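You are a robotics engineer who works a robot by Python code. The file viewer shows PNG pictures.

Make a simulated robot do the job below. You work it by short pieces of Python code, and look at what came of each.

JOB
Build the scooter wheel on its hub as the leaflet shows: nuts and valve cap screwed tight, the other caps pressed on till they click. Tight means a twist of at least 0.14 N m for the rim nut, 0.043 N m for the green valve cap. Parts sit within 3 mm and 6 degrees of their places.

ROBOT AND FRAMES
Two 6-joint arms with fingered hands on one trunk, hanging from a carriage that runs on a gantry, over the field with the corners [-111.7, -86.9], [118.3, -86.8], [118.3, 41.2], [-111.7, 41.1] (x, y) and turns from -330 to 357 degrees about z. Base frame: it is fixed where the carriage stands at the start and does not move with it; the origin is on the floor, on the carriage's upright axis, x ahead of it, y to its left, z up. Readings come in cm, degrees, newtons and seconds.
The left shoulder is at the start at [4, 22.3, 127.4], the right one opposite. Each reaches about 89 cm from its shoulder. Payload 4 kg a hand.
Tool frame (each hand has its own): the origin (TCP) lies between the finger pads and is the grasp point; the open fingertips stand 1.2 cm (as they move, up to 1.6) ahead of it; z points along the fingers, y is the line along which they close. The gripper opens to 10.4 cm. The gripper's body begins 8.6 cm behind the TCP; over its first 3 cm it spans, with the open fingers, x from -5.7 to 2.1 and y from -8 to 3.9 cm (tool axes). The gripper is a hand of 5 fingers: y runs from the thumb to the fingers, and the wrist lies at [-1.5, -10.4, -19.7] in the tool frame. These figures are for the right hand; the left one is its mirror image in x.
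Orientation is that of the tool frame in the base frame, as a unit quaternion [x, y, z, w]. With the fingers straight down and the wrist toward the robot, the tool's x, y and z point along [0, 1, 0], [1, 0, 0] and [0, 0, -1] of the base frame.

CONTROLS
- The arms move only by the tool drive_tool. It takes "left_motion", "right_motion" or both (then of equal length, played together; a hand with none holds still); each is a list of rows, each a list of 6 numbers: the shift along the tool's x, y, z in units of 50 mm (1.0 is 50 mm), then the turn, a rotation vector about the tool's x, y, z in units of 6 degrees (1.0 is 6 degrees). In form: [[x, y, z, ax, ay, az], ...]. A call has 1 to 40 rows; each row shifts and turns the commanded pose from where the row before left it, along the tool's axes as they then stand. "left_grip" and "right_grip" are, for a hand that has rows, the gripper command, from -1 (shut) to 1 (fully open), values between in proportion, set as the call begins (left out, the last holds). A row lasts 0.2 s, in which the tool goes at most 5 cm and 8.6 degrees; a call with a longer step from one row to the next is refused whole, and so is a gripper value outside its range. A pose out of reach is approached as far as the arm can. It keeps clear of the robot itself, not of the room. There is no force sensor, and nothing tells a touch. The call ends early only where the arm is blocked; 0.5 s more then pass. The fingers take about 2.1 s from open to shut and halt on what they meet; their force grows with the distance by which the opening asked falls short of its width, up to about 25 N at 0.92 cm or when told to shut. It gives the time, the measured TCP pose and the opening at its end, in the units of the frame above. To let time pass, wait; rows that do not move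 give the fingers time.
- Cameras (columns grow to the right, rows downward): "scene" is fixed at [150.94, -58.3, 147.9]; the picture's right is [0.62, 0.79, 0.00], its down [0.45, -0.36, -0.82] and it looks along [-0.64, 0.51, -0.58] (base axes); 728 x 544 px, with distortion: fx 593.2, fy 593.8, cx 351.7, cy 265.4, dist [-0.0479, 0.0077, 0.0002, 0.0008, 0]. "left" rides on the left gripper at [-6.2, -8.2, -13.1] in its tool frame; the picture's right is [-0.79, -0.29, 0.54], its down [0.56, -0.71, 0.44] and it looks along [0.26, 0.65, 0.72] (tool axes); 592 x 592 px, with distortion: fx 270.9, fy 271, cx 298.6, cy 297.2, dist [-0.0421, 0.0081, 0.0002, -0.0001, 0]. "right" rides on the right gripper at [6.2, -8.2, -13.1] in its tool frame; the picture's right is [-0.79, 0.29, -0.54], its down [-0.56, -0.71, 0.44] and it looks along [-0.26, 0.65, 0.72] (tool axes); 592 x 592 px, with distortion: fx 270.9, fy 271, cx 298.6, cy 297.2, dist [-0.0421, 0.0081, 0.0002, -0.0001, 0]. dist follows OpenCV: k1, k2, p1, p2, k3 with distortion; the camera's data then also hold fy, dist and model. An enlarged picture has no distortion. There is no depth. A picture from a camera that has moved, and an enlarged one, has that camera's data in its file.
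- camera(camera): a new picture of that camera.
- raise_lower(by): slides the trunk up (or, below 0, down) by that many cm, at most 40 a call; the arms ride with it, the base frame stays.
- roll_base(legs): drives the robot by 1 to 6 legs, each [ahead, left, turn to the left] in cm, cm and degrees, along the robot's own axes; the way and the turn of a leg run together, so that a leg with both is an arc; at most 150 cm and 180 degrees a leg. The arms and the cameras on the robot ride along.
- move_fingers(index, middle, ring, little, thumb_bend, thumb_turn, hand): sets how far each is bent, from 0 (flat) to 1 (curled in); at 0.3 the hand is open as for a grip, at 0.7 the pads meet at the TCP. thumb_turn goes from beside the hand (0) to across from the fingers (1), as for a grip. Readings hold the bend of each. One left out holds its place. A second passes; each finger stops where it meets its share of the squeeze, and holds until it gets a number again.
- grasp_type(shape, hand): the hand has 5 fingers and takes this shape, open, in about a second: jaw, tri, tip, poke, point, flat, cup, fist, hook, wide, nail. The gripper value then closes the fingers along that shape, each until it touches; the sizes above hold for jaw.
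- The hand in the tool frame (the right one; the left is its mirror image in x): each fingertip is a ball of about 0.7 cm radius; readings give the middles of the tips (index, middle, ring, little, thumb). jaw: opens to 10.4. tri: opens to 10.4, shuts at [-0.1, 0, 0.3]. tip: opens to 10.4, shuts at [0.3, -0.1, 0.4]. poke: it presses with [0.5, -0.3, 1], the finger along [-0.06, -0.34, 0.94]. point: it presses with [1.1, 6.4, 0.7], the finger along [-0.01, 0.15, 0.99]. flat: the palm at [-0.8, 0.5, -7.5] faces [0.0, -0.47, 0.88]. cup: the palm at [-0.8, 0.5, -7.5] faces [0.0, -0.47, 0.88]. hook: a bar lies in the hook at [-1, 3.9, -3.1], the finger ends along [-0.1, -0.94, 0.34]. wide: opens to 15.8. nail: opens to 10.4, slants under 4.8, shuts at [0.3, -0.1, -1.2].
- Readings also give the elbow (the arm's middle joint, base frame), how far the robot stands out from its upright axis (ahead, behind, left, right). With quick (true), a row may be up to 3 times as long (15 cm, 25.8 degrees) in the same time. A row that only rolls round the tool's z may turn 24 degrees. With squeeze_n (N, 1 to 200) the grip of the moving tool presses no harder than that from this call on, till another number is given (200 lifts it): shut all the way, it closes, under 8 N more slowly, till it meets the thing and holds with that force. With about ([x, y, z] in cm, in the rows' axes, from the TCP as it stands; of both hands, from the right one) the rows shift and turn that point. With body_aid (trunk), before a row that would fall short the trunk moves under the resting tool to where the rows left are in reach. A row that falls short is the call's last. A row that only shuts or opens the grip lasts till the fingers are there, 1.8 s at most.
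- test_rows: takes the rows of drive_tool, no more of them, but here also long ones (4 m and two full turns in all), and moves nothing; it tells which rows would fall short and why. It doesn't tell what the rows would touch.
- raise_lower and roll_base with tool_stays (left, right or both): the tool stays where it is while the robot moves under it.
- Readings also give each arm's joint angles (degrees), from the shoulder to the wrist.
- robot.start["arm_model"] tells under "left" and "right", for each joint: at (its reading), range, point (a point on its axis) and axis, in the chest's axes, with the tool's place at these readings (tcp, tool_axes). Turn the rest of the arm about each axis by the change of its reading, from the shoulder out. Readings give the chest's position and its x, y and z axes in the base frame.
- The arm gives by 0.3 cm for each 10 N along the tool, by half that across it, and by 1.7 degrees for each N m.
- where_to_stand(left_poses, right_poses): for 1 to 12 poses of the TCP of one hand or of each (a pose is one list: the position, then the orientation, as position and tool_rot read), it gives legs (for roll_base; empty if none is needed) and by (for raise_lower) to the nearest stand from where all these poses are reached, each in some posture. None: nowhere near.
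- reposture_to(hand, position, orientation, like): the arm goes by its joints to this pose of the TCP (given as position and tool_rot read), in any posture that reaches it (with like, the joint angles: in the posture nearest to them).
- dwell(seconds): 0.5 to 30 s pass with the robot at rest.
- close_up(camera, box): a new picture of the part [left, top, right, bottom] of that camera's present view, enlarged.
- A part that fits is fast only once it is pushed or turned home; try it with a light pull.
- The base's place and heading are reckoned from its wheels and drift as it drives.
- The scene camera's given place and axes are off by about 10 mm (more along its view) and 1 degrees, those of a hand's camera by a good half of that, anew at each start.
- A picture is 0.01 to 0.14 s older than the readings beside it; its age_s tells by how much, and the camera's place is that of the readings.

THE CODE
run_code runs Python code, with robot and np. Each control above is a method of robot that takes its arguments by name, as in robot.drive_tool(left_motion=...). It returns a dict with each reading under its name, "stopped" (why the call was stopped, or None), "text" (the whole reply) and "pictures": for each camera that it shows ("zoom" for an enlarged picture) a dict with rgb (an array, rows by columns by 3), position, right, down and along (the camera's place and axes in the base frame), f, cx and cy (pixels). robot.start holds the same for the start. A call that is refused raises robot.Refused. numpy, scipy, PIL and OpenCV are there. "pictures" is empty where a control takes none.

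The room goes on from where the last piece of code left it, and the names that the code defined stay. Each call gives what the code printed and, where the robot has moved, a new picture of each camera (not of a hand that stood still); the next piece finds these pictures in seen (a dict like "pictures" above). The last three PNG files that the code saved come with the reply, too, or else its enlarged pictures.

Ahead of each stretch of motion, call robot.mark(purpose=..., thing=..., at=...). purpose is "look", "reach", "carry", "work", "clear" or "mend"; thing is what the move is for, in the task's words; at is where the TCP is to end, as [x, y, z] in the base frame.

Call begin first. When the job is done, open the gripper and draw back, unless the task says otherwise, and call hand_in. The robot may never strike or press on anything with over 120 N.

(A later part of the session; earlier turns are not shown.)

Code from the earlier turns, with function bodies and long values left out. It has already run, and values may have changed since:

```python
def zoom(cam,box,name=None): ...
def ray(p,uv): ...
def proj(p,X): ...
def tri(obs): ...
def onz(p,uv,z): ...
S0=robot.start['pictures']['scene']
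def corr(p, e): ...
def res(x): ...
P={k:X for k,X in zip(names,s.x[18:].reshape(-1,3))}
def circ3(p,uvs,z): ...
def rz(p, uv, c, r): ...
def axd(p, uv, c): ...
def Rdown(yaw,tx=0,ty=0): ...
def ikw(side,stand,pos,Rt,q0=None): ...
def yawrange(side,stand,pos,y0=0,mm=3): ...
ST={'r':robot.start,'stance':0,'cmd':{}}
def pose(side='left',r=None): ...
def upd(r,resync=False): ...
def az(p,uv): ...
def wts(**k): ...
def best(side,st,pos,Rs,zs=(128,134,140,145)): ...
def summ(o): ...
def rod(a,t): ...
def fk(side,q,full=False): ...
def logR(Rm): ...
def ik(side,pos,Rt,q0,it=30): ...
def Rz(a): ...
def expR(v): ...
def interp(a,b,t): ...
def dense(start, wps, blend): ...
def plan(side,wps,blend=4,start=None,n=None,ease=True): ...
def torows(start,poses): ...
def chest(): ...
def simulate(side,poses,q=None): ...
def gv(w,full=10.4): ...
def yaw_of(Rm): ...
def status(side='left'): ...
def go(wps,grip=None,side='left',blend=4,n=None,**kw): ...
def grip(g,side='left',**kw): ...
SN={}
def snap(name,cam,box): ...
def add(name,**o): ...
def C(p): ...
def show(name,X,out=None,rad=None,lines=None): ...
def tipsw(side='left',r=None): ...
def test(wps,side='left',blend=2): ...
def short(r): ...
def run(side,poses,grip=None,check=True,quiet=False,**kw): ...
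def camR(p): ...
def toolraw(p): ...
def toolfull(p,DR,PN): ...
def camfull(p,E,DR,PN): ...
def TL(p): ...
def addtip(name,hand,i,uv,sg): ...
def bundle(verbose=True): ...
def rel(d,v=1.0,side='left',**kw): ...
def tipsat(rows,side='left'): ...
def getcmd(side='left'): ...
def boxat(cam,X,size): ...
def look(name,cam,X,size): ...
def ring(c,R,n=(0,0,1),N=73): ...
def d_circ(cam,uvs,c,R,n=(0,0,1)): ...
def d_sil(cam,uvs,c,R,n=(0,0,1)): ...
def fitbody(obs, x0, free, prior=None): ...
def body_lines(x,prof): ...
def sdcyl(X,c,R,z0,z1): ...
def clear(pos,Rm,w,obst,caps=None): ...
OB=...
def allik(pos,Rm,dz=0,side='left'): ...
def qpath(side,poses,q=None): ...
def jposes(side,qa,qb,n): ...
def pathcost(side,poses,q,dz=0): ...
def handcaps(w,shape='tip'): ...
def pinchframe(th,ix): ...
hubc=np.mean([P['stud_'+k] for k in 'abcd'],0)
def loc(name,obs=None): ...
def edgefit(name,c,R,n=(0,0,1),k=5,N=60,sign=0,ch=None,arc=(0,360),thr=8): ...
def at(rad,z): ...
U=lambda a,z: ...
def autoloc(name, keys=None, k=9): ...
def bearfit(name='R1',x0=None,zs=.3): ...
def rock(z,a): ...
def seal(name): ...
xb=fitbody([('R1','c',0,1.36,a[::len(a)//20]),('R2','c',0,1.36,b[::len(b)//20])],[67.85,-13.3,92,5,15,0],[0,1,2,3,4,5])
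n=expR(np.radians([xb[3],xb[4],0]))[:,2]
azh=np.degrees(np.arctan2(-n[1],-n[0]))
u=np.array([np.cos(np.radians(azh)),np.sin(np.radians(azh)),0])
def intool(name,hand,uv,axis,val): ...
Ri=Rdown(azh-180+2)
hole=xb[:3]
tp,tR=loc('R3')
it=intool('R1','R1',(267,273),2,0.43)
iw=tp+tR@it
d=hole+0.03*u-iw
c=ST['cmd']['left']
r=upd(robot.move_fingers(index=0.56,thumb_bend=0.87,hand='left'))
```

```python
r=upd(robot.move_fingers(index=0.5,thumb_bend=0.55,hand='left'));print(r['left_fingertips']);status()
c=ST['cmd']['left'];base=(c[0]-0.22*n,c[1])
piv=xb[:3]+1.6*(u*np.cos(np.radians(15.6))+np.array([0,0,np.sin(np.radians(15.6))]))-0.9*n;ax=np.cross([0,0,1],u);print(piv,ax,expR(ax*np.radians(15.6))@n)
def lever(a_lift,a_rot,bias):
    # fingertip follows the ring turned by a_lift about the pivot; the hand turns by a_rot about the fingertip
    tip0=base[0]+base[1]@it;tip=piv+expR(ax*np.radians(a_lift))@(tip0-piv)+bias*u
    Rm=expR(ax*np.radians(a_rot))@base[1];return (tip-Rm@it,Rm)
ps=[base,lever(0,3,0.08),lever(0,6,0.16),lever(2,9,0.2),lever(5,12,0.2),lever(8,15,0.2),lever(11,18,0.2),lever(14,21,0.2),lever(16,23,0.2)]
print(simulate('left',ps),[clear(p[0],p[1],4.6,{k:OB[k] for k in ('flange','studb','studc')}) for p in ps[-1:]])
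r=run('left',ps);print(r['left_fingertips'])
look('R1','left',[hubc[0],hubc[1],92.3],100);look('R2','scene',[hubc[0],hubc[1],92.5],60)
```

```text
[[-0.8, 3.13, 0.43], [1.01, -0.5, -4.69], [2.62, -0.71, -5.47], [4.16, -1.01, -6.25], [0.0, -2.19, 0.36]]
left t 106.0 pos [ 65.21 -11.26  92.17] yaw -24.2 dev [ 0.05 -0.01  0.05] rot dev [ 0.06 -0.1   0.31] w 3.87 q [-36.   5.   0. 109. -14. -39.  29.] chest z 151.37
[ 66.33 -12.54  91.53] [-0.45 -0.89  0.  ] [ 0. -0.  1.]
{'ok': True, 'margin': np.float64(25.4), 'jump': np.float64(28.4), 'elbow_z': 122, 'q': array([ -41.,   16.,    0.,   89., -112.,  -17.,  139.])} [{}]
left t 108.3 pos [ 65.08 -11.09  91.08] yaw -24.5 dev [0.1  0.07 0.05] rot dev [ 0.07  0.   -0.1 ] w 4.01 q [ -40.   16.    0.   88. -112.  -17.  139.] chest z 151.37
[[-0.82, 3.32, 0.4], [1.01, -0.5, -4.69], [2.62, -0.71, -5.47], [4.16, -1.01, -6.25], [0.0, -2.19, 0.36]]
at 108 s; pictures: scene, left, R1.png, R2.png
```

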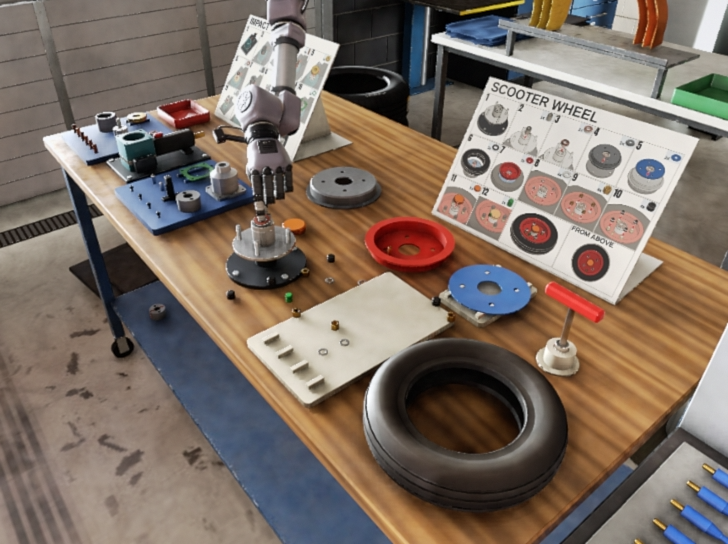

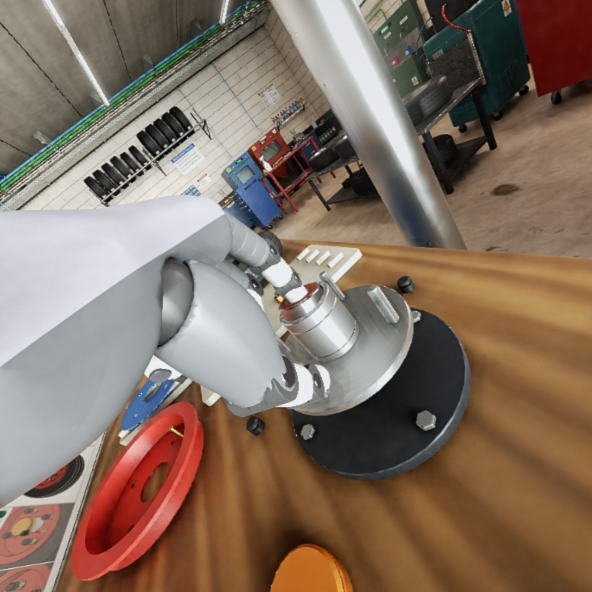

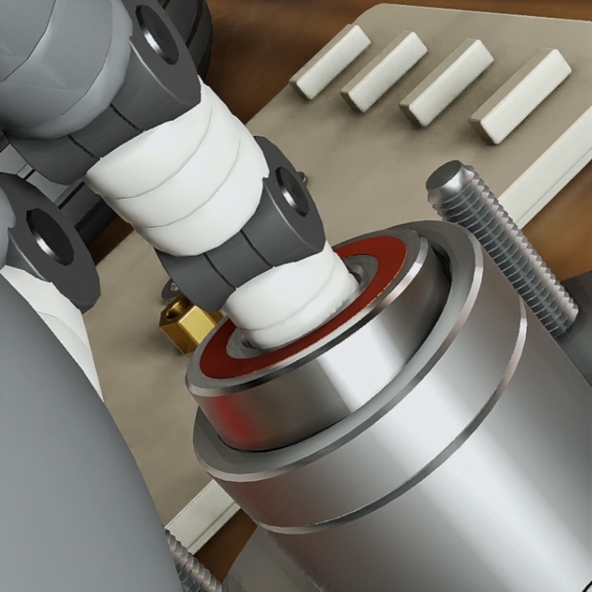

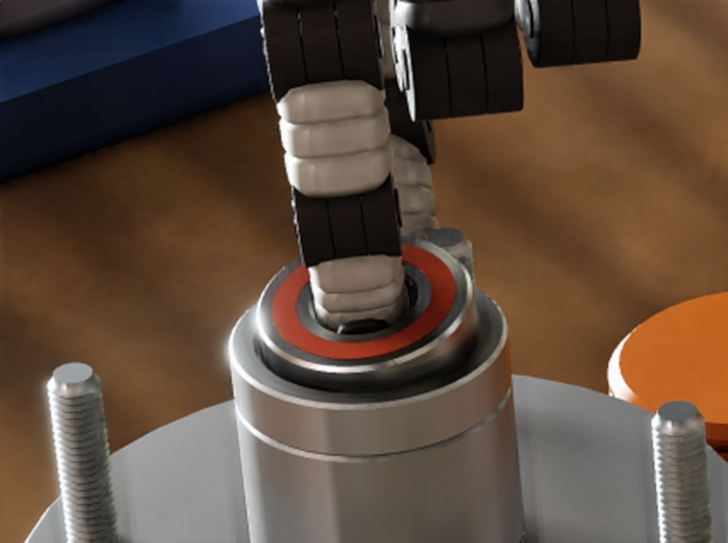

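```python
b,bi=seal('R2');b=b[(b[:,1]>300)|(b[:,0]>418)|(b[:,0]<296)]
cc=np.array([364,298]);b=np.array([p for p in b if (((p-cc)/[92,60])**2).sum()>0.8])
x2=fitbody([('R2','c',0,1.35,b[::max(1,len(b)//25)]),('R1','c',0,1.35,[(200,372),(215,378),(260,368),(310,345),(360,310),(400,268),(405,242),(380,238),(205,350)])],[67.85,-13.3,92.2,5,8,0],[0,1,2,3,4])
n2=expR(np.radians([x2[3],x2[4],0]))[:,2];print('high az',np.degrees(np.arctan2(-n2[1],-n2[0])),'tilt',np.degrees(np.arccos(n2[2])),'offset',x2[:2]-hubc[:2])
ls=body_lines(x2,[(0,1.35),(-0.05,1.6),(-0.85,1.6)]);show('R1',[],lines=ls);show('R2',[],lines=ls)
```

```text
fit [ 67.78 -13.29  92.23   9.56   5.25   0.  ] res [-0.9 -0.   0.2 -3.5 -3.6  0.6  1.2  0.1 -0.1  0.2  0.7  0.2  0.7 -0.   0.1  0.2 -0.7 -0.3 -1.  -1.6 -2.  -2.3 -3.4 -4.5 -5.1 -5.2  6.7  3.7  0.3
 -0.1 -1.8 -3.  -1.8 -0.7  1.8]
high az 118.76036189035705 tilt 10.910670937602127 offset [-0.02 -0.  ]
at 108 s; pictures: R1.png, R2.png
```

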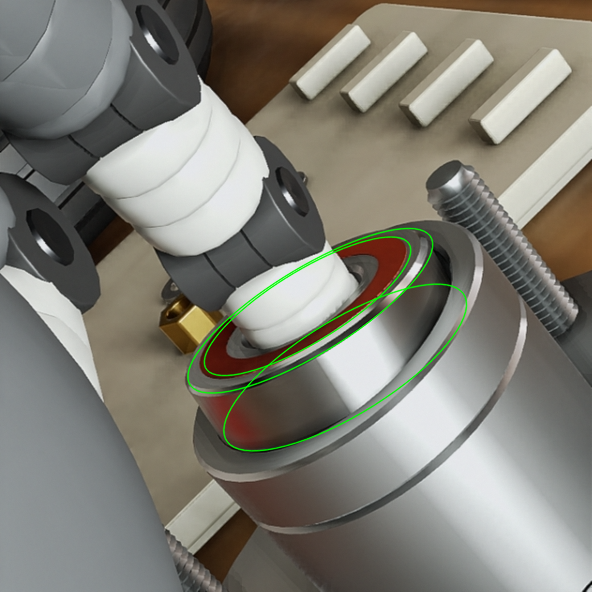

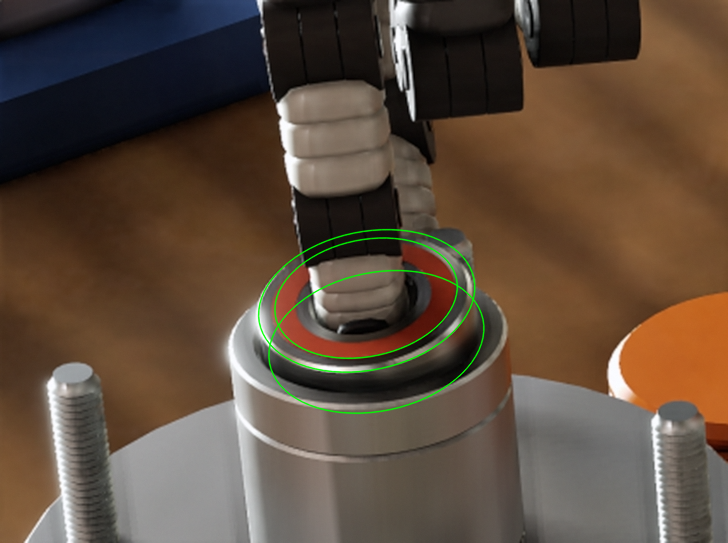

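```python
dv=lambda a: np.array([np.cos(np.radians(a)),np.sin(np.radians(a)),0])
c=ST['cmd']['left'];d=0.16*dv(49)+0.08*dv(125)+[0,0,0.16]
r=run('left',[(c[0]+d*t,c[1]) for t in (0.33,0.67,1)]);print(r['left_fingertips'])
look('R1','left',[hubc[0],hubc[1],92.3],100);look('R2','scene',[hubc[0],hubc[1],92.5],60)
```

```text
left t 109.5 pos [ 65.11 -10.92  91.17] yaw -24.5 dev [ 0.08  0.05 -0.02] rot dev [ 0.    0.1  -0.12] w 3.74 q [ -41.   16.    0.   89. -112.  -17.  139.] chest z 151.37
[[-0.84, 2.96, 0.47], [1.01, -0.5, -4.69], [2.62, -0.71, -5.47], [4.16, -1.01, -6.25], [0.0, -2.19, 0.36]]
at 110 s; pictures: scene, R1.png, R2.png
```

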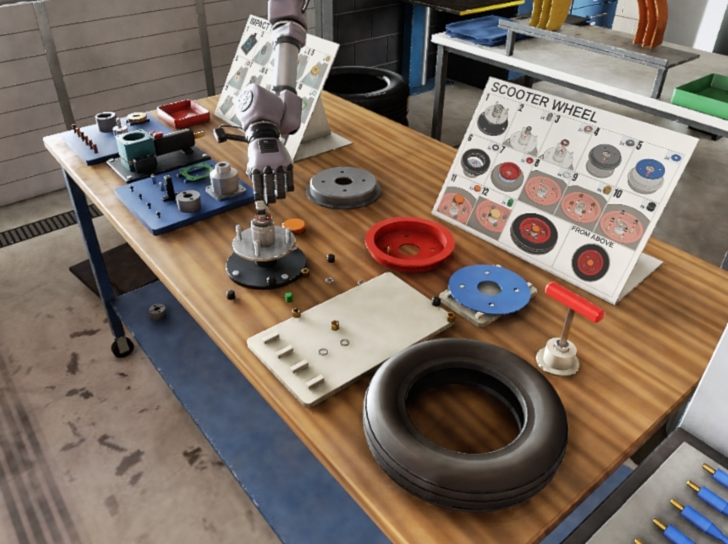

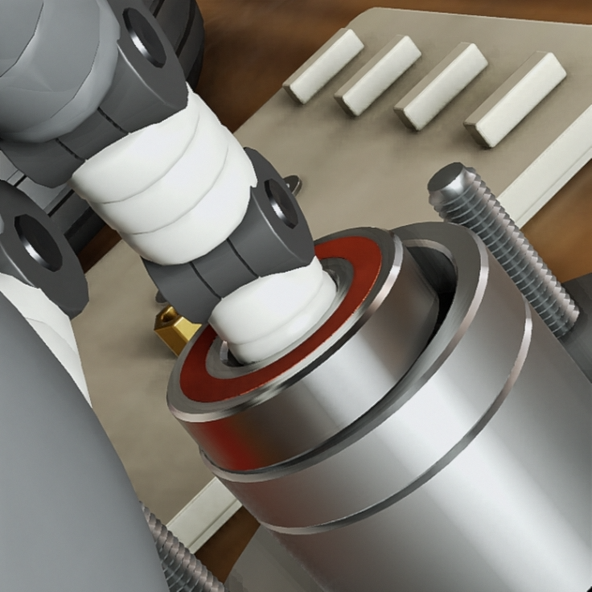

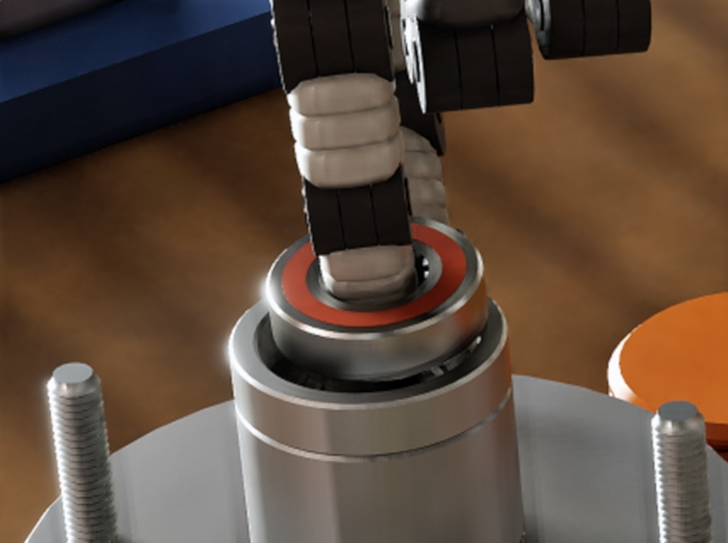

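```python
look('R3','left',[hubc[0],hubc[1],89],260)
x2=fitbody([('R2','c',0,1.35,[(282,280),(292,303),(325,322),(370,325),(420,314),(455,292),(468,262),(455,238),(425,225),(300,251)]),('R1','c',0,1.35,[(179,385),(190,399),(225,398),(275,377),(330,338),(368,295),(382,260),(372,240),(345,237),(195,345)])],[67.6,-13.0,92.55,2,2,0],[0,1,2,3,4])
n2=expR(np.radians([x2[3],x2[4],0]))[:,2];print('high az',np.degrees(np.arctan2(-n2[1],-n2[0])),'tilt',np.degrees(np.arccos(n2[2])),'offset',x2[:2]-hubc[:2])
ls=body_lines(x2,[(0,1.35),(-0.05,1.6),(-0.85,1.6)])+[ring([hubc[0],hubc[1],91.68],1.68)];show('R1',[],lines=ls);show('R2',[],lines=ls)
```

```text
fit [ 67.54 -12.94  92.41   3.88   1.99   0.  ] res [ 2.4  1.4  1.9  0.4  0.1  0.   0.2  1.2  0.1  0.2  2.7  2.2  0.1 -0.   0.5  0.1 -0.3  0.7  1.9 -0.5]
high az 117.11087632326806 tilt 4.357312576373512 offset [-0.27  0.35]
at 110 s; pictures: R3.png, R1.png, R2.png
```

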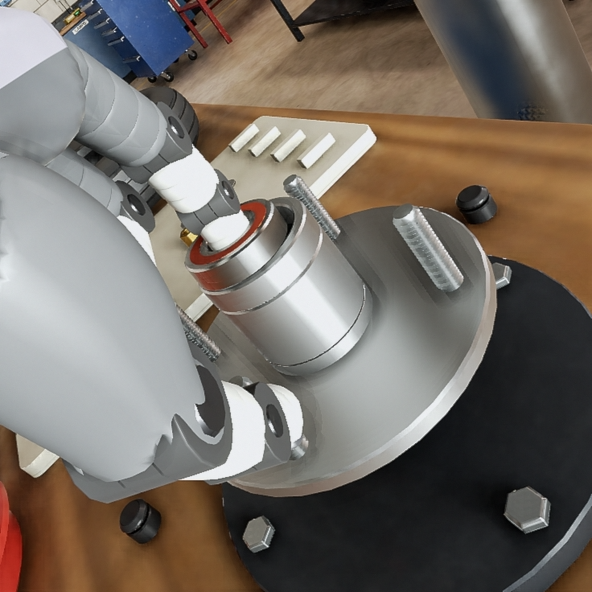

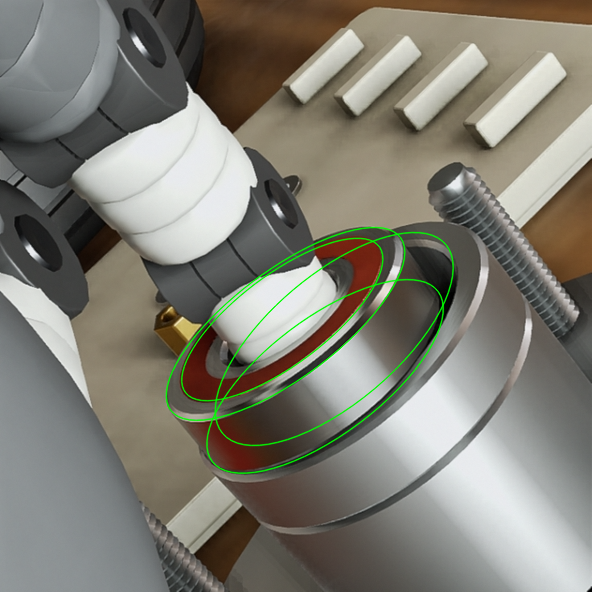

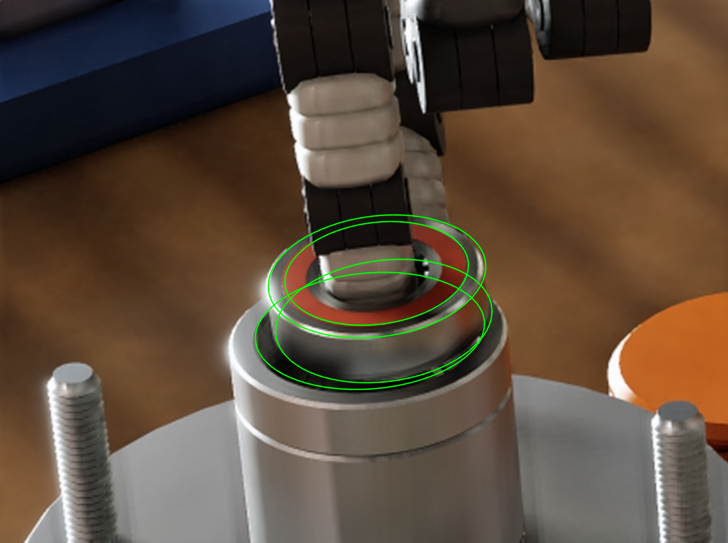

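```python
add('R3',stud_a=(403,211),stud_d=(292,180),cap1_top=(471,197),cap2_top=(131,517),bolt1=(257,532))
tp,tR=loc('R3');it=np.array([-0.83,3.15,0.43]);print('finger',tp+tR@it-[hubc[0],hubc[1],0],'ring',x2[:3]-[hubc[0],hubc[1],0])
c=ST['cmd']['left'];tip0=c[0]+c[1]@it;w_=dv(-53);ax2=np.cross([0,0,1],dv(105))
def mv(lat,dz,a):
    Rm=expR(ax2*np.radians(a))@c[1];return (tip0+lat*w_+[0,0,dz]-Rm@it,Rm)
ps=[mv(0.08,-0.2,2),mv(0.18,-0.38,4),mv(0.3,-0.45,6),mv(0.45,-0.47,6),mv(0.6,-0.5,6),mv(0.7,-0.55,6)]
print(simulate('left',ps))
```

```text
loc [ 0.08  0.    0.04 -0.05 -0.09 -0.06] res px [ 0.2  0.8 -0.5  0.6 -0.2 -2.5  0.3 -3.3 -0.4  0.6]
finger [-0.27  0.3  92.01] ring [-0.27  0.35 92.41]
{'ok': True, 'margin': np.float64(10.9), 'jump': np.float64(8.3), 'elbow_z': 124, 'q': array([ -39.,   18.,    0.,   85., -128.,  -20.,  161.])}
at 110 s; pictures: none, as the robot has not moved
```

```python
w_=dv(-50)
ps=[mv(0.06,-0.2,1.5),mv(0.14,-0.38,3),mv(0.25,-0.47,4),mv(0.38,-0.5,4),mv(0.5,-0.53,4),mv(0.6,-0.58,4)]
r=run('left',ps);print(r['left_fingertips'])
look('R1','left',[hubc[0],hubc[1],92.3],100);look('R2','scene',[hubc[0],hubc[1],92.5],60)
```

```text
left t 111.2 pos [ 65.39 -11.49  90.26] yaw -23.1 dev [-0.05  0.   -0.17] rot dev [ 0.29 -0.04 -0.02] w 3.35 q [ -39.   18.    0.   85. -124.  -19.  154.] chest z 151.37
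[[-0.88, 3.04, 0.48], [1.01, -0.5, -4.69], [2.62, -0.71, -5.47], [4.16, -1.01, -6.25], [-0.06, -1.79, 0.21]]
at 111 s; pictures: scene, left, R1.png, R2.png
```

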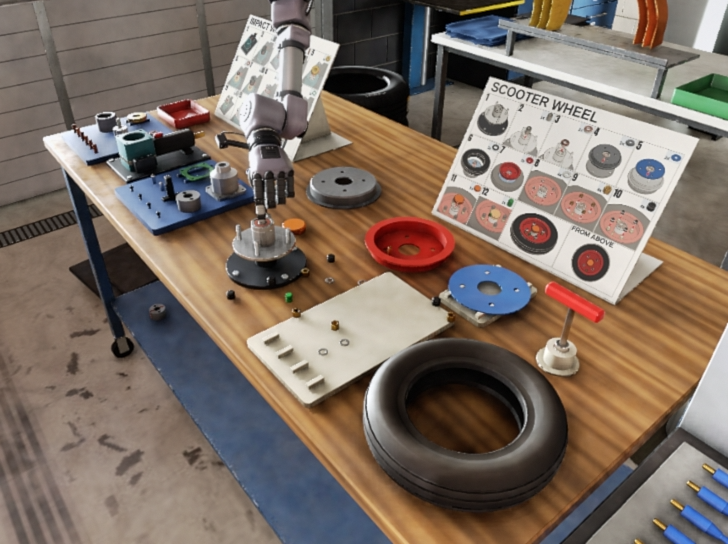

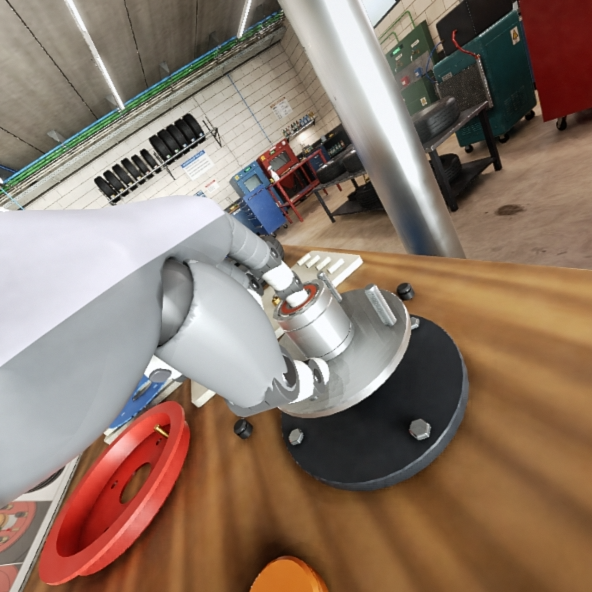

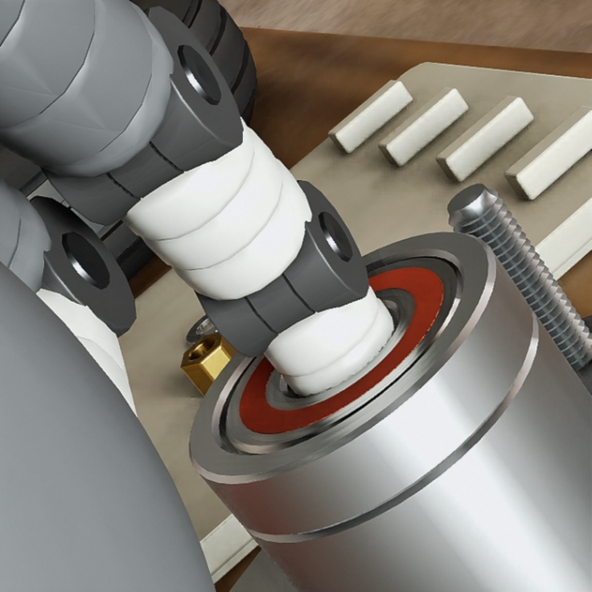

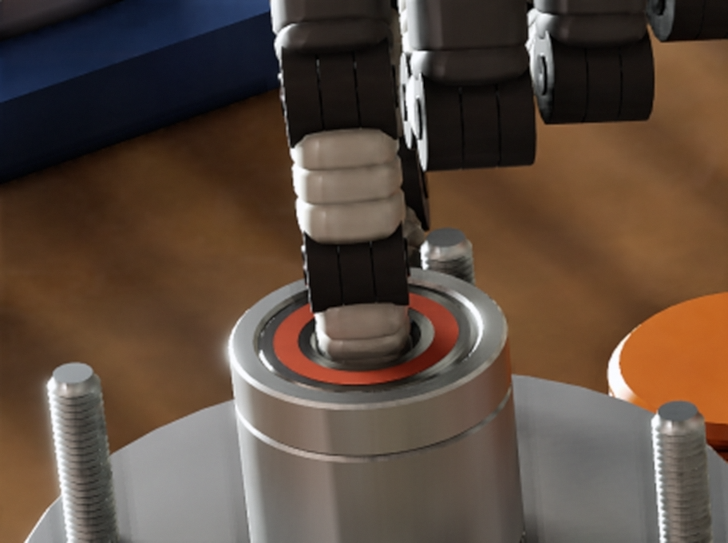

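```python
robot.mark(purpose='work',thing='bearing, press home',at=[65.9,-11.5,92.3])
c=ST['cmd']['left'];tip0=c[0]+c[1]@it
def tp_(tip,Rm): return (np.array(tip)-Rm@it,Rm)
hz=np.array([hubc[0],hubc[1],0])
wps=[tp_(tip0-0.08*w_+[0,0,1.6],c[1])+(0.6,),tp_(hz+[0,0,93.6]+1.1*dv(-24),Ri)+(1.0,4)]
ps=plan('left',wps,0.3);print(simulate('left',ps))
r=run('left',ps);print(r['left_fingertips'])
look('R1','left',[hubc[0],hubc[1],92.3],100);look('R2','scene',[hubc[0],hubc[1],92.5],60)
```

```text
{'ok': True, 'margin': np.float64(18.5), 'jump': np.float64(41.8), 'elbow_z': 122, 'q': array([-35.,   7.,   0., 112., -11., -43.,  28.])}
left t 113.6 pos [ 66.13 -11.55  93.65] yaw -24.5 dev [-0.16  0.12 -0.38] rot dev [-2.58 -4.25  0.02] w 4.63 q [-37.   6.   0. 110. -17. -34.  33.] chest z 151.37
[[-0.83, 3.32, 0.43], [1.01, -0.5, -4.69], [2.62, -0.71, -5.47], [4.16, -1.01, -6.25], [0.14, -2.8, 0.28]]
at 114 s; pictures: scene, left, R1.png, R2.png
```

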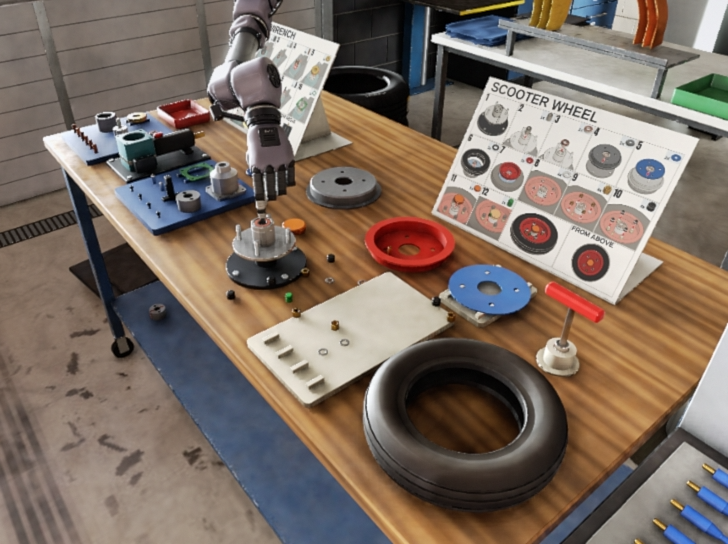

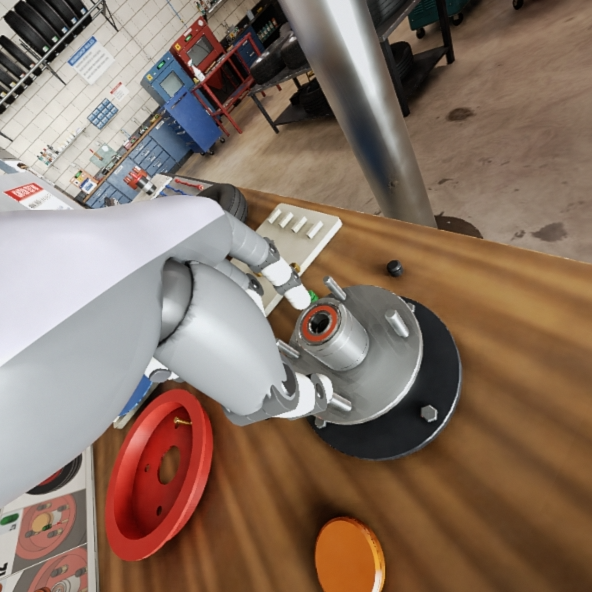

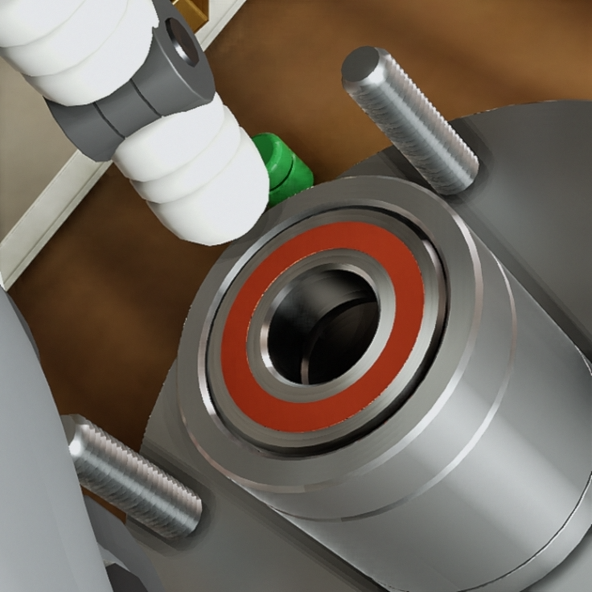

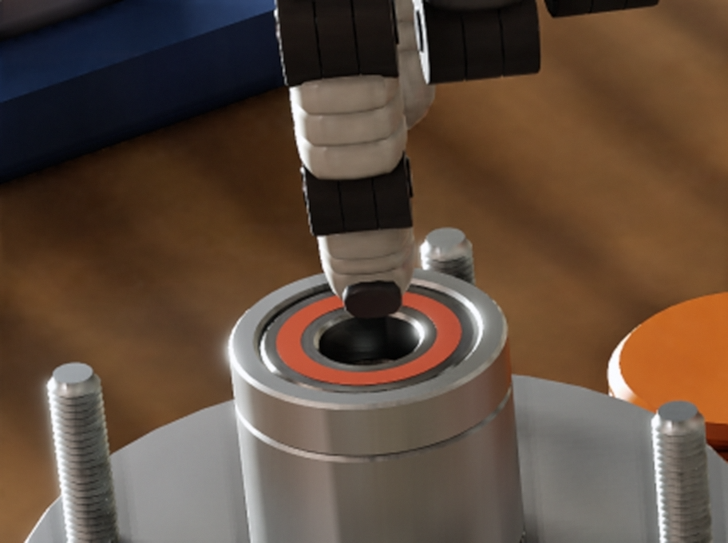

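```python
g=getcmd();print(g[0]-ST['cmd']['left'][0],np.degrees(logR(g[1]@ST['cmd']['left'][1].T)),r['text'][:900]);ST['cmd']['left']=g
it=np.array([-0.83,3.3,0.43])
pr=hz+1.1*dv(-24)
r=go([tp_(pr+[0,0,92.7],Ri)+(0.5,),tp_(pr+[0,0,91.85],Ri)+(0.25,)],blend=0.1)
look('R2','scene',[hubc[0],hubc[1],92.5],60)
```

```text
[-0.15  0.05 -0.41] [-2.67 -4.16  0.09] clock: 113.6
left_position: [66.13, -11.55, 93.65]
left_tool_rot: [0.84, 0.54, 0.019, 0.039]
left_grip_width: 4.63
left_shape: fingers
left_bend: [0.5, 0.93, 0.95, 0.96, 0.55, 1.0]
left_fingertips: [[-0.83, 3.32, 0.43], [1.01, -0.5, -4.69], [2.62, -0.71, -5.47], [4.16, -1.01, -6.25], [0.14, -2.8, 0.28]]
left_joint angles: [-37.0, 6.0, 0.0, 109.7, -16.9, -34.2, 33.1]
left_elbow: [30.25, 10.62, 122.41]
right_position: [39.38, -70.03, 142.92]
right_tool_rot: [0.912, 0.411, 0.0, 0.001]
right_grip_width: 10.36
right_shape: jaw
right_bend: [0.3, 0.3, 0.3, 0.3, 0.3, 0.98]
right_fingertips: [[1.08, 5.79, 0.23], [-1.07, 5.9, 0.41], [-3.08, 5.89, 0.01], [-5.42, 5.52, -1.75], [0.0, -5.88, 0.2]]
right_joint angles: [-6.8, 144.9, 0.0, 139.3, 71.2, -25.9, 84.8]
right_elbow: [3.93, -56.2, 178.98]
left joints allow a turn about the tool's z of: [160.0, -130.0]
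trunk travel left (down, up): [-68.7, 11.3]
left t 115.3 pos [ 66.11 -11.62  92.68] yaw -24.6 dev [-0.04 -0.01  0.4 ] rot dev [-0.2  -0.54 -0.04] w 4.59 q [-34.   6.   0. 109. -13. -40.  29.] chest z 151.38
at 115 s; pictures: scene, left, R2.png
```

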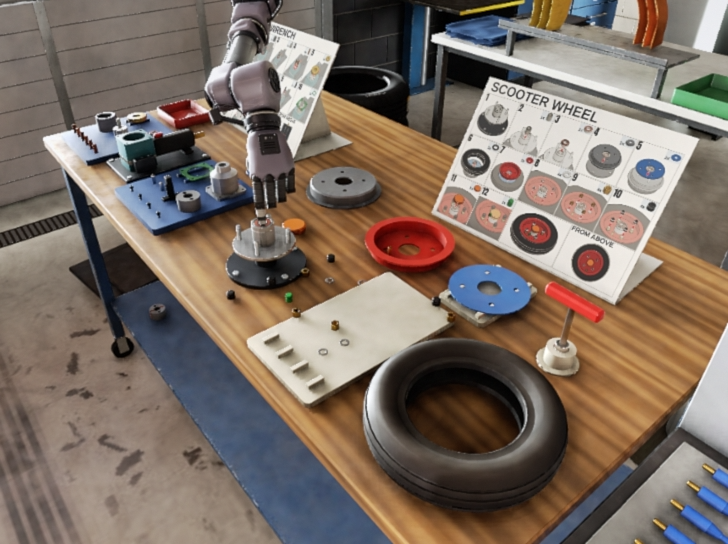

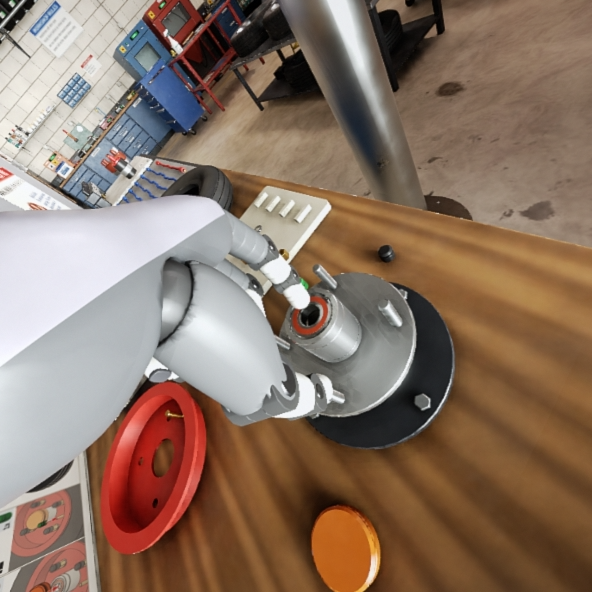

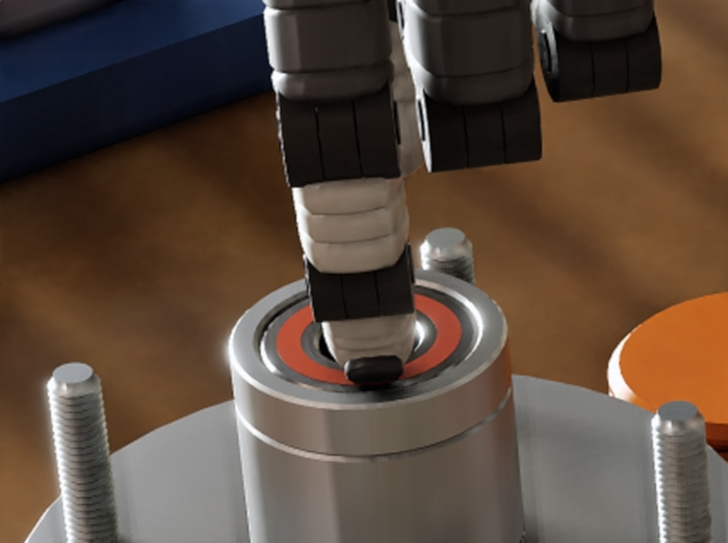

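```python
def run(side,poses,grip=None,check=True,quiet=False,**kw):
    if check:
        s=simulate(side,poses)
        if not s['ok']: raise RuntimeError('IK fails %s'%s)
        t=robot.test_rows(**{side+'_motion':torows(ST['cmd'][side],poses[:40])})['text']
        if 'every row is in reach' not in t: raise RuntimeError(t)
    for i in range(0,len(poses),40):
        ch=poses[i:i+40];a={side+'_motion':torows(ST['cmd'][side],ch)}
        if grip is not None and i==0: a[side+'_grip']=grip
        r=robot.drive_tool(**a,**kw);ST['cmd'][side]=ch[-1];upd(r)
        if short(r): print('SHORT',short(r));break
        if r.get('stopped'): break
    g=getcmd(side);c=ST['cmd'][side];dp=g[0]-c[0];dr=np.degrees(logR(g[1]@c[1].T))
    if np.linalg.norm(dp)>0.15 or np.linalg.norm(dr)>0.25: print('cmd resync',dp,dr);ST['cmd'][side]=g
    if not quiet: status(side)
    return r
bundle(False);hubc=np.mean([P['stud_'+k] for k in 'abcd'],0);print(hubc,[P['stud_'+k] for k in 'abcd'])
def holes(pre_,ks):
    Q=np.array([P[pre_+k] for k in ks]);c=Q.mean(0);a=np.degrees(np.arctan2(Q[:,1]-c[1],Q[:,0]-c[0]));return c,np.linalg.norm(Q[:,:2]-c[:2],axis=1),a,np.mean(a%90)
print('studs',holes('stud_','abcd'));print('grey',holes('g','1234'));print('blue',holes('b','1234'))
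TZ=82.05
print('leaf2',[onz(C(S0),uv,z) for uv,z in [((214,115),TZ),((294,161),TZ),((352,142),TZ),((250,15),108.7),((340,43),108.7)]])
print('leaf1',[onz(C(S0),uv,z) for uv,z in [((432,213),TZ),((615,305),TZ),((662,262),TZ),((490,77),108.7),((698,140),108.7)]])
yb=onz(C(S0),(258,171),TZ);print('yellow',yb,axd(S0,(255,122),yb))
sb=onz(C(S0),(225,190),TZ+1.5);print('silver',sb,axd(S0,(223,163),sb))
```

```text
E {'scene': array([-0.08,  0.07,  2.85, -0.05,  0.02, -0.1 ]), 'left': array([-0.37,  0.6 ,  0.51, -0.13,  0.15, -0.75]), 'right': array([ 0.14,  0.21, -0.07, -0.16, -0.19,  0.37])} DR {0: array([-0.07, -0.24,  0.1 ])} cost 75.1
PN [(('left', 75.6), array([-0.01,  0.01, -0.02,  0.02,  0.01,  0.04])), (('left', 86.1), array([-0.06, -0.05, -0.  , -0.02,  0.  ,  0.  ])), (('left', 89.7), array([ 0.01,  0.01,  0.05, -0.01, -0.01,  0.02])), (('left', 99.7), array([-0.08, -0.06, -0.04, -0.02, -0.  , -0.02])), (('left', 109.5), array([ 0.07,  0.  ,  0.02, -0.03, -0.05, -0.05])), (('right', 0), array([-0.  , -0.  ,  0.  ,  0.02,  0.01, -0.01]))]
stud_a [ 64.59 -16.49  90.56] [0.3 0.5 0.8 3.  1.2 0.9 0.2 0.6 0.9 0.4 0.4 0.4 0.4 0.2 0.8 0.8]
bear [ 70.11 -10.26  83.86] [1.4 3.3 1. ]
tips [[-5.0, 1.0], [-3.0, -7.0], [-0.0, 21.0], [-1.0, -1.0], [1.0, -3.0], [1.0, -1.0], [2.0, -1.0], [2.0, -0.0], [2.0, -1.0], [-1.0, -3.0], [-2.0, -3.0], [4.0, -6.0]]
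[ 67.81 -13.26  90.56] [array([ 64.59, -16.49,  90.56]), array([ 64.58, -10.03,  90.57]), array([ 71.04, -10.02,  90.55]), array([ 71.03, -16.51,  90.55])]
studs (array([ 67.81, -13.26,  90.56]), array([4.56, 4.57, 4.58, 4.57]), array([-134.95,  134.97,   45.07,  -45.23]), np.float64(44.96483943290134))
grey (array([52.97, 16.29, 84.52]), array([4.58, 4.59, 4.57, 4.6 ]), array([ 146.13,   56.06,  -33.78, -123.85]), np.float64(56.14189771425998))
blue (array([99.69, 12.28, 84.05]), array([4.59, 4.62, 4.63, 4.61]), array([ 135.38,   45.29,  -44.65, -135.25]), np.float64(45.1912331978147))
leaf2 [array([-8.22, 14.93, 82.05]), array([32.9 , 16.03, 82.05]), array([32.61, 34.76, 82.05]), array([ -6.07,  28.7 , 108.7 ]), array([ 33.37,  30.45, 108.7 ])]
leaf1 [array([72.8 , 25.06, 82.05]), array([114.95,  27.95,  82.05]), array([113.3 ,  47.  ,  82.05]), array([ 72.43,  38.95, 108.7 ]), array([114.03,  41.57, 108.7 ])]
yellow [32.18  6.02 82.05] (np.float64(0.38), np.float64(94.53))
silver [38.61 -6.22 83.55] (np.float64(0.34), np.float64(90.13))
at 115 s; pictures: none, as the robot has not moved
```

```python
def quadpts(a,b,c,d,n=14):
    s=np.linspace(0,1,n)[:,None,None];t=np.linspace(0,1,n)[None,:,None];a,b,c,d=[np.array(v,float) for v in (a,b,c,d)]
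    return ((a*(1-s)+b*s)*(1-t)+(d*(1-s)+c*s)*t).reshape(-1,3)
OBP={'leaf1':np.r_[quadpts((72.8,25.1,82),(115,28,82),(114,41.6,108.7),(72.4,39,108.7),22),quadpts((71.5,44,82),(113.3,47,82),(114,41.6,108.7),(72.4,39,108.7))],
 'leaf2':np.r_[quadpts((-8.2,14.9,82),(32.9,16,82),(33.4,30.4,108.7),(-7,28.7,108.7),22),quadpts((-8,33.6,82),(32.6,34.8,82),(33.4,30.4,108.7),(-7,28.7,108.7))],
 'yellow':np.array([(32.2+d,6,95) for d in range(-6,7,2)]),'silver':np.array([(38.6,-6.2,90.5)]),'T':np.array([(117.1+d,8.2,95.3) for d in range(-6,7,2)])}
def armclear(side,poses,q=None,cR=None):
    c,Rc=cR or chest();q=np.array(ST['r'][side+'_joint angles'] if q is None else q,float);o={}
    for p in poses:
        q,ok,m=ik(side,Rc.T@(p[0]-c),Rc.T@p[1],q);pp,Rm,ax,pt=fk(side,q,True);W=pt@Rc.T+c
        sg=-1 if side=='left' else 1
        hb=p[0]+p[1]@np.array([-1.5*sg,-2,-10]);cam=p[0]+p[1]@np.array([6.2*sg,-8.2,-13.1])
        S=[(a*(1-t)+b*t,r_) for a,b,r_ in [(W[1],W[3],7.5),(W[3],W[5],6.5),(W[5],W[6],6),(W[6],hb,4.5),(cam,cam,3)] for t in np.linspace(0,1,6)]
        X=np.array([s[0] for s in S]);rr=np.array([s[1] for s in S])
        for k,Q in OBP.items(): o[k]=min(o.get(k,99),round(float((np.linalg.norm(X[:,None]-Q[None],axis=2).min(1)-rr).min()),1))
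        o['low']=min(o.get('low',999),round(float((X[:,2]-rr).min()),1))
    return o
gc=np.array([52.97,16.29,84.52]);th_t=np.array([0,-3.45,0.27])
def ggrasp(yaw):
    Rm=Rdown(yaw,4,0);return gc+1.38*dv(yaw)+[0,0,-0.13]-Rm@th_t,Rm
c=ST['cmd']['left'];st=(c[0]+[0,0,4],c[1])
for yaw in (31.1,-13.9+0,76.1,-48.9):
    pg,Rm=ggrasp(yaw);wps=[(st[0],st[1],1.5),(pg+[0,0,9],Rm,4),(pg,Rm,2)];ps=plan('left',wps,4)
    cs,info=pathcost('left',ps,ST['r']['left_joint angles']);print(yaw,round(cs),info and (info['smin'],info['jump'],info['qs'][-1]),armclear('left',ps) if info else None)
```

```text
31.1 10000 None None
-13.9 10000 None None
76.1 10000 None None
-48.9 10000 None None
at 115 s; pictures: none, as the robot has not moved
```

```python
def cRof(st): return np.array([st[0],st[1],st[3]],float),Rz(st[2])
def solve(st,pos,Rm,side='left'):
    c,Rc=cRof(st);out=[]
    for q0 in ([0,10,0,80,0,-40,0],[-30,30,0,100,40,-40,-40],[-30,20,0,100,-40,-50,80],[-20,40,0,90,100,-40,-30]):
        q,ok,m=ik(side,Rc.T@(pos-c),Rc.T@Rm,q0)
        if ok and q[5]<0: return q.round().astype(int).tolist(),round(m),armclear(side,[(pos,Rm)],q,(c,Rc))
for st in [(24,-18,-41.4,151.4),(24,-18,-41.4,158),(24,-18,-20,151.4),(24,-18,-5,151.4),(24,-18,10,151.4)]:
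    print(st)
    for yaw in (-48.9,31.1,76,121.1):
        pg,Rm=ggrasp(yaw);print('   ',yaw,solve(st,pg,Rm))
    for yaw in (-60,-20,20): print('      hub',yaw,solve(st,np.array([hubc[0],hubc[1],93])+4.8*dv(yaw),Rdown(yaw,-5,0)))
```

```text
(24, -18, -41.4, 151.4)
    -48.9 ([-57, 33, 0, 94, 62, -4, -36], 9, {'leaf1': 17.7, 'leaf2': 10.0, 'yellow': 9.1, 'silver': 20.1, 'T': 50.6, 'low': 90.0})
    31.1 ([-55, 23, 0, 82, -40, -32, 127], 11, {'leaf1': 16.0, 'leaf2': 9.9, 'yellow': 10.6, 'silver': 20.5, 'T': 52.5, 'low': 90.0})
    76 ([-52, 20, 0, 89, -14, -59, 141], 14, {'leaf1': 18.2, 'leaf2': 11.4, 'yellow': 10.6, 'silver': 19.9, 'T': 49.9, 'low': 90.0})
    121.1 ([-49, 23, 0, 93, 13, -77, 169], 3, {'leaf1': 16.4, 'leaf2': 12.3, 'yellow': 11.3, 'silver': 20.6, 'T': 49.5, 'low': 90.0})
      hub -60 ([-25, 17, 0, 108, 29, -42, -20], 36, {'leaf1': 34.4, 'leaf2': 16.1, 'yellow': 18.0, 'silver': 23.9, 'T': 42.8, 'low': 98.3})
      hub -20 ([-25, 6, 0, 102, -18, -40, 36], 29, {'leaf1': 38.2, 'leaf2': 18.5, 'yellow': 16.4, 'silver': 20.9, 'T': 42.0, 'low': 98.3})
      hub 20 ([-21, 0, 0, 97, -43, -60, 78], 23, {'leaf1': 37.5, 'leaf2': 21.9, 'yellow': 16.0, 'silver': 19.4, 'T': 42.4, 'low': 98.3})
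(24, -18, -41.4, 158)
    -48.9 ([-44, 33, 0, 75, 121, -12, -96], 22, {'leaf1': 17.7, 'leaf2': 12.0, 'yellow': 9.1, 'silver': 20.1, 'T': 50.6, 'low': 90.0})
    31.1 ([-43, 19, 0, 61, -56, -23, 140], 23, {'leaf1': 16.0, 'leaf2': 11.8, 'yellow': 10.6, 'silver': 20.5, 'T': 52.5, 'low': 90.0})
    76 ([-41, 16, 0, 69, -19, -49, 141], 25, {'leaf1': 18.2, 'leaf2': 13.9, 'yellow': 10.6, 'silver': 19.9, 'T': 49.9, 'low': 90.0})
    121.1 ([-38, 17, 0, 74, 8, -68, 164], 8, {'leaf1': 16.4, 'leaf2': 12.7, 'yellow': 11.3, 'silver': 20.6, 'T': 49.5, 'low': 90.0})
      hub -60 ([-21, 13, 0, 94, 34, -34, -31], 36, {'leaf1': 35.6, 'leaf2': 21.4, 'yellow': 21.6, 'silver': 23.9, 'T': 42.8, 'low': 98.3})
      hub -20 ([-21, 5, 0, 85, -26, -28, 44], 28, {'leaf1': 38.2, 'leaf2': 23.1, 'yellow': 20.4, 'silver': 23.1, 'T': 42.0, 'low': 98.3})
      hub 20 ([-17, 0, 0, 80, -48, -51, 89], 23, {'leaf1': 37.5, 'leaf2': 25.7, 'yellow': 21.3, 'silver': 22.5, 'T': 42.4, 'low': 98.3})
(24, -18, -20, 151.4)
    -48.9 ([-36, 31, 0, 95, 56, -31, -46], 30, {'leaf1': 17.7, 'leaf2': 6.0, 'yellow': 9.1, 'silver': 20.1, 'T': 50.6, 'low': 90.0})
    31.1 ([-36, 19, 0, 86, -25, -36, 83], 30, {'leaf1': 16.0, 'leaf2': 8.4, 'yellow': 10.6, 'silver': 20.5, 'T': 52.5, 'low': 90.0})
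    76 ([-33, 16, 0, 87, -21, -64, 115], 33, {'leaf1': 18.2, 'leaf2': 10.7, 'yellow': 10.1, 'silver': 19.9, 'T': 49.9, 'low': 90.0})
    121.1 ([-28, 15, 0, 88, -5, -88, 146], 26, {'leaf1': 16.4, 'leaf2': 11.5, 'yellow': 11.2, 'silver': 20.6, 'T': 49.5, 'low': 90.0})
      hub -60 ([-5, -4, 0, 97, 26, -61, -48], 19, {'leaf1': 35.6, 'leaf2': 23.8, 'yellow': 15.5, 'silver': 19.4, 'T': 42.8, 'low': 98.3})
      hub -20 ([-9, -12, 0, 93, -12, -43, -1], 11, {'leaf1': 38.2, 'leaf2': 27.5, 'yellow': 17.6, 'silver': 18.7, 'T': 42.0, 'low': 98.3})
      hub 20 ([-8, -16, 0, 84, -53, -49, 60], 7, {'leaf1': 37.5, 'leaf2': 29.9, 'yellow': 19.1, 'silver': 19.2, 'T': 42.4, 'low': 98.3})
(24, -18, -5, 151.4)
    -48.9 ([-19, 21, 0, 91, 49, -51, -58], 44, {'leaf1': 17.7, 'leaf2': 6.6, 'yellow': 9.1, 'silver': 20.1, 'T': 50.6, 'low': 90.0})
    31.1 ([-22, 11, 0, 84, -19, -38, 55], 34, {'leaf1': 16.0, 'leaf2': 9.6, 'yellow': 9.5, 'silver': 20.5, 'T': 52.5, 'low': 90.0})
    76 ([-19, 7, 0, 82, -29, -62, 97], 30, {'leaf1': 18.2, 'leaf2': 12.1, 'yellow': 8.8, 'silver': 19.1, 'T': 49.9, 'low': 90.0})
    121.1 ([-13, 6, 0, 80, -20, -87, 131], 28, {'leaf1': 16.4, 'leaf2': 12.7, 'yellow': 9.5, 'silver': 19.2, 'T': 49.5, 'low': 90.0})
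      hub -60 ([4, -17, 0, 85, 19, -66, -62], 6, {'leaf1': 35.6, 'leaf2': 30.1, 'yellow': 19.4, 'silver': 20.3, 'T': 42.8, 'low': 98.3})
      hub -20 None
      hub 20 None
(24, -18, 10, 151.4)
    -48.9 ([-4, 8, 0, 82, 39, -64, -70], 31, {'leaf1': 17.7, 'leaf2': 8.5, 'yellow': 9.1, 'silver': 20.1, 'T': 50.6, 'low': 90.0})
    31.1 ([-9, 0, 0, 78, -17, -39, 32], 23, {'leaf1': 16.0, 'leaf2': 11.0, 'yellow': 8.6, 'silver': 19.3, 'T': 52.5, 'low': 90.0})
    76 ([-7, -2, 0, 73, -39, -57, 85], 21, {'leaf1': 18.2, 'leaf2': 13.9, 'yellow': 8.3, 'silver': 17.9, 'T': 49.9, 'low': 90.0})
    121.1 ([-2, -4, 0, 68, -35, -82, 121], 19, {'leaf1': 16.4, 'leaf2': 12.7, 'yellow': 9.1, 'silver': 17.9, 'T': 49.5, 'low': 90.0})
      hub -60 None
      hub -20 None
      hub 20 None
at 115 s; pictures: none, as the robot has not moved
```

```python
c=ST['cmd']['left']
for dz in (0,5):
  for yaw,py in ((31.1,20),(61.1,50),(76.1,-25),(96.1,-5)):
    pg,Rm=ggrasp(yaw);s0=(c[0]+[0,0,3+dz],c[1])
    wps=[(np.array([64,5,93.5]),Rdown((yaw-24)/2+10),4),(pg+[0,0,4],Rm,3),(pg,Rm,1.5)];ps=plan('left',wps,3,start=s0)
    cs,info=pathcost('left',ps,ST['r']['left_joint angles'],dz);print(dz,yaw,round(cs),info and (info['smin'],info['jump'],info['qs'][-1],np.array(info['qs']).min(0)[0]))
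    if info:
        ph=np.array([hubc[0],hubc[1],95.3])+4.8*dv(py);Rh=Rdown(py,4,0)
        wps=[(pg+[0,0,4],Rm,1.5),(np.array([65,3,95]),Rdown((yaw+py)/2,4),3),(ph,Rh,3)]
        cs,i2=pathcost('left',plan('left',wps,3,start=(pg,Rm)),info['qs'][-1],dz);print('      back',round(cs),i2 and (i2['smin'],i2['jump'],i2['qs'][-1]))
```

```text
0 31.1 178 (np.float64(0.22), 13, array([-55.,  23.,   0.,  82., -40., -32., 127.]), np.float64(-61.0))
      back 142 (np.float64(0.227), 5, array([-19.,   4.,   0., 105., -27., -71.,  69.]))
0 61.1 173 (np.float64(0.358), 11, array([-53.,  20.,   0.,  87., -22., -50., 134.]), np.float64(-59.0))
      back 119 (np.float64(0.386), 5, array([-16.,   1.,   0., 102., -32., -88.,  94.]))
0 76.1 182 (np.float64(0.365), 11, array([-52.,  20.,   0.,  89., -14., -59., 141.]), np.float64(-57.0))
      back 176 (np.float64(0.433), 10, array([-22.,   9.,   0., 110.,  -4., -56.,  24.]))
0 96.1 199 (np.float64(0.37), 10, array([-50.,  21.,   0.,  91.,  -3., -68., 152.]), np.float64(-56.0))
      back 167 (np.float64(0.445), 9, array([-21.,   7.,   0., 107., -17., -61.,  45.]))
5 31.1 195 (np.float64(0.163), 14, array([-46.,  20.,   0.,  66., -51., -25., 135.]), np.float64(-53.0))
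      back 152 (np.float64(0.171), 6, array([-18.,   3.,   0.,  94., -29., -63.,  73.]))
5 61.1 177 (np.float64(0.321), 12, array([-45.,  17.,   0.,  72., -27., -43., 136.]), np.float64(-51.0))
      back 116 (np.float64(0.331), 5, array([-15.,   1.,   0.,  92., -32., -80.,  98.]))
5 76.1 183 (np.float64(0.342), 12, array([-44.,  17.,   0.,  74., -18., -52., 141.]), np.float64(-50.0))
      back 179 (np.float64(0.389), 11, array([-20.,   8.,   0.,  99.,  -5., -48.,  24.]))
5 96.1 198 (np.float64(0.351), 11, array([-42.,  17.,   0.,  77.,  -6., -61., 150.]), np.float64(-48.0))
      back 163 (np.float64(0.414), 9, array([-20.,   6.,   0.,  97., -19., -52.,  48.]))
at 115 s; pictures: none, as the robot has not moved
```

```python
robot.mark(purpose='clear',thing='bearing',at=(c[0]+[0,0,3]).tolist())
rel([0,0,3],1.5)
yaw=51.1;pg,Rm=ggrasp(yaw)
robot.mark(purpose='reach',thing='grey inner rim half',at=pg.tolist())
r=upd(robot.grasp_type(shape='tri',hand='left'))
r=go([(np.array([64,5,93.5]),Rdown((yaw-24)/2+10),4),(pg+[0,0,4],Rm,3),(pg+[0,0,2.2],Rm,1)],grip=gv(7.0),blend=3);print(r['left_fingertips'])
look('U1','left',gc,330);look('U2','scene',gc+[0,0,1],110)
```

```text
left t 116.6 pos [ 66.1  -11.53  95.43] yaw -24.7 dev [-0.05  0.08  0.15] rot dev [ 0.19 -0.29 -0.1 ] w 4.59 q [-36.   7.   0. 115. -11. -45.  28.] chest z 151.37
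left t 121.1 pos [56.   20.04 86.63] yaw 51.2 dev [-0.01 -0.02  0.01] rot dev [0.11 0.01 0.07] w 7.08 q [-57.  23.   0.  91. -26. -47. 131.] chest z 151.37
[[-0.91, 4.22, 0.41], [0.9, 4.22, 0.41], [2.58, -0.78, -5.53], [4.16, -1.01, -6.25], [0.0, -4.36, 0.24]]
at 121 s; pictures: scene, left, U1.png, U2.png
```

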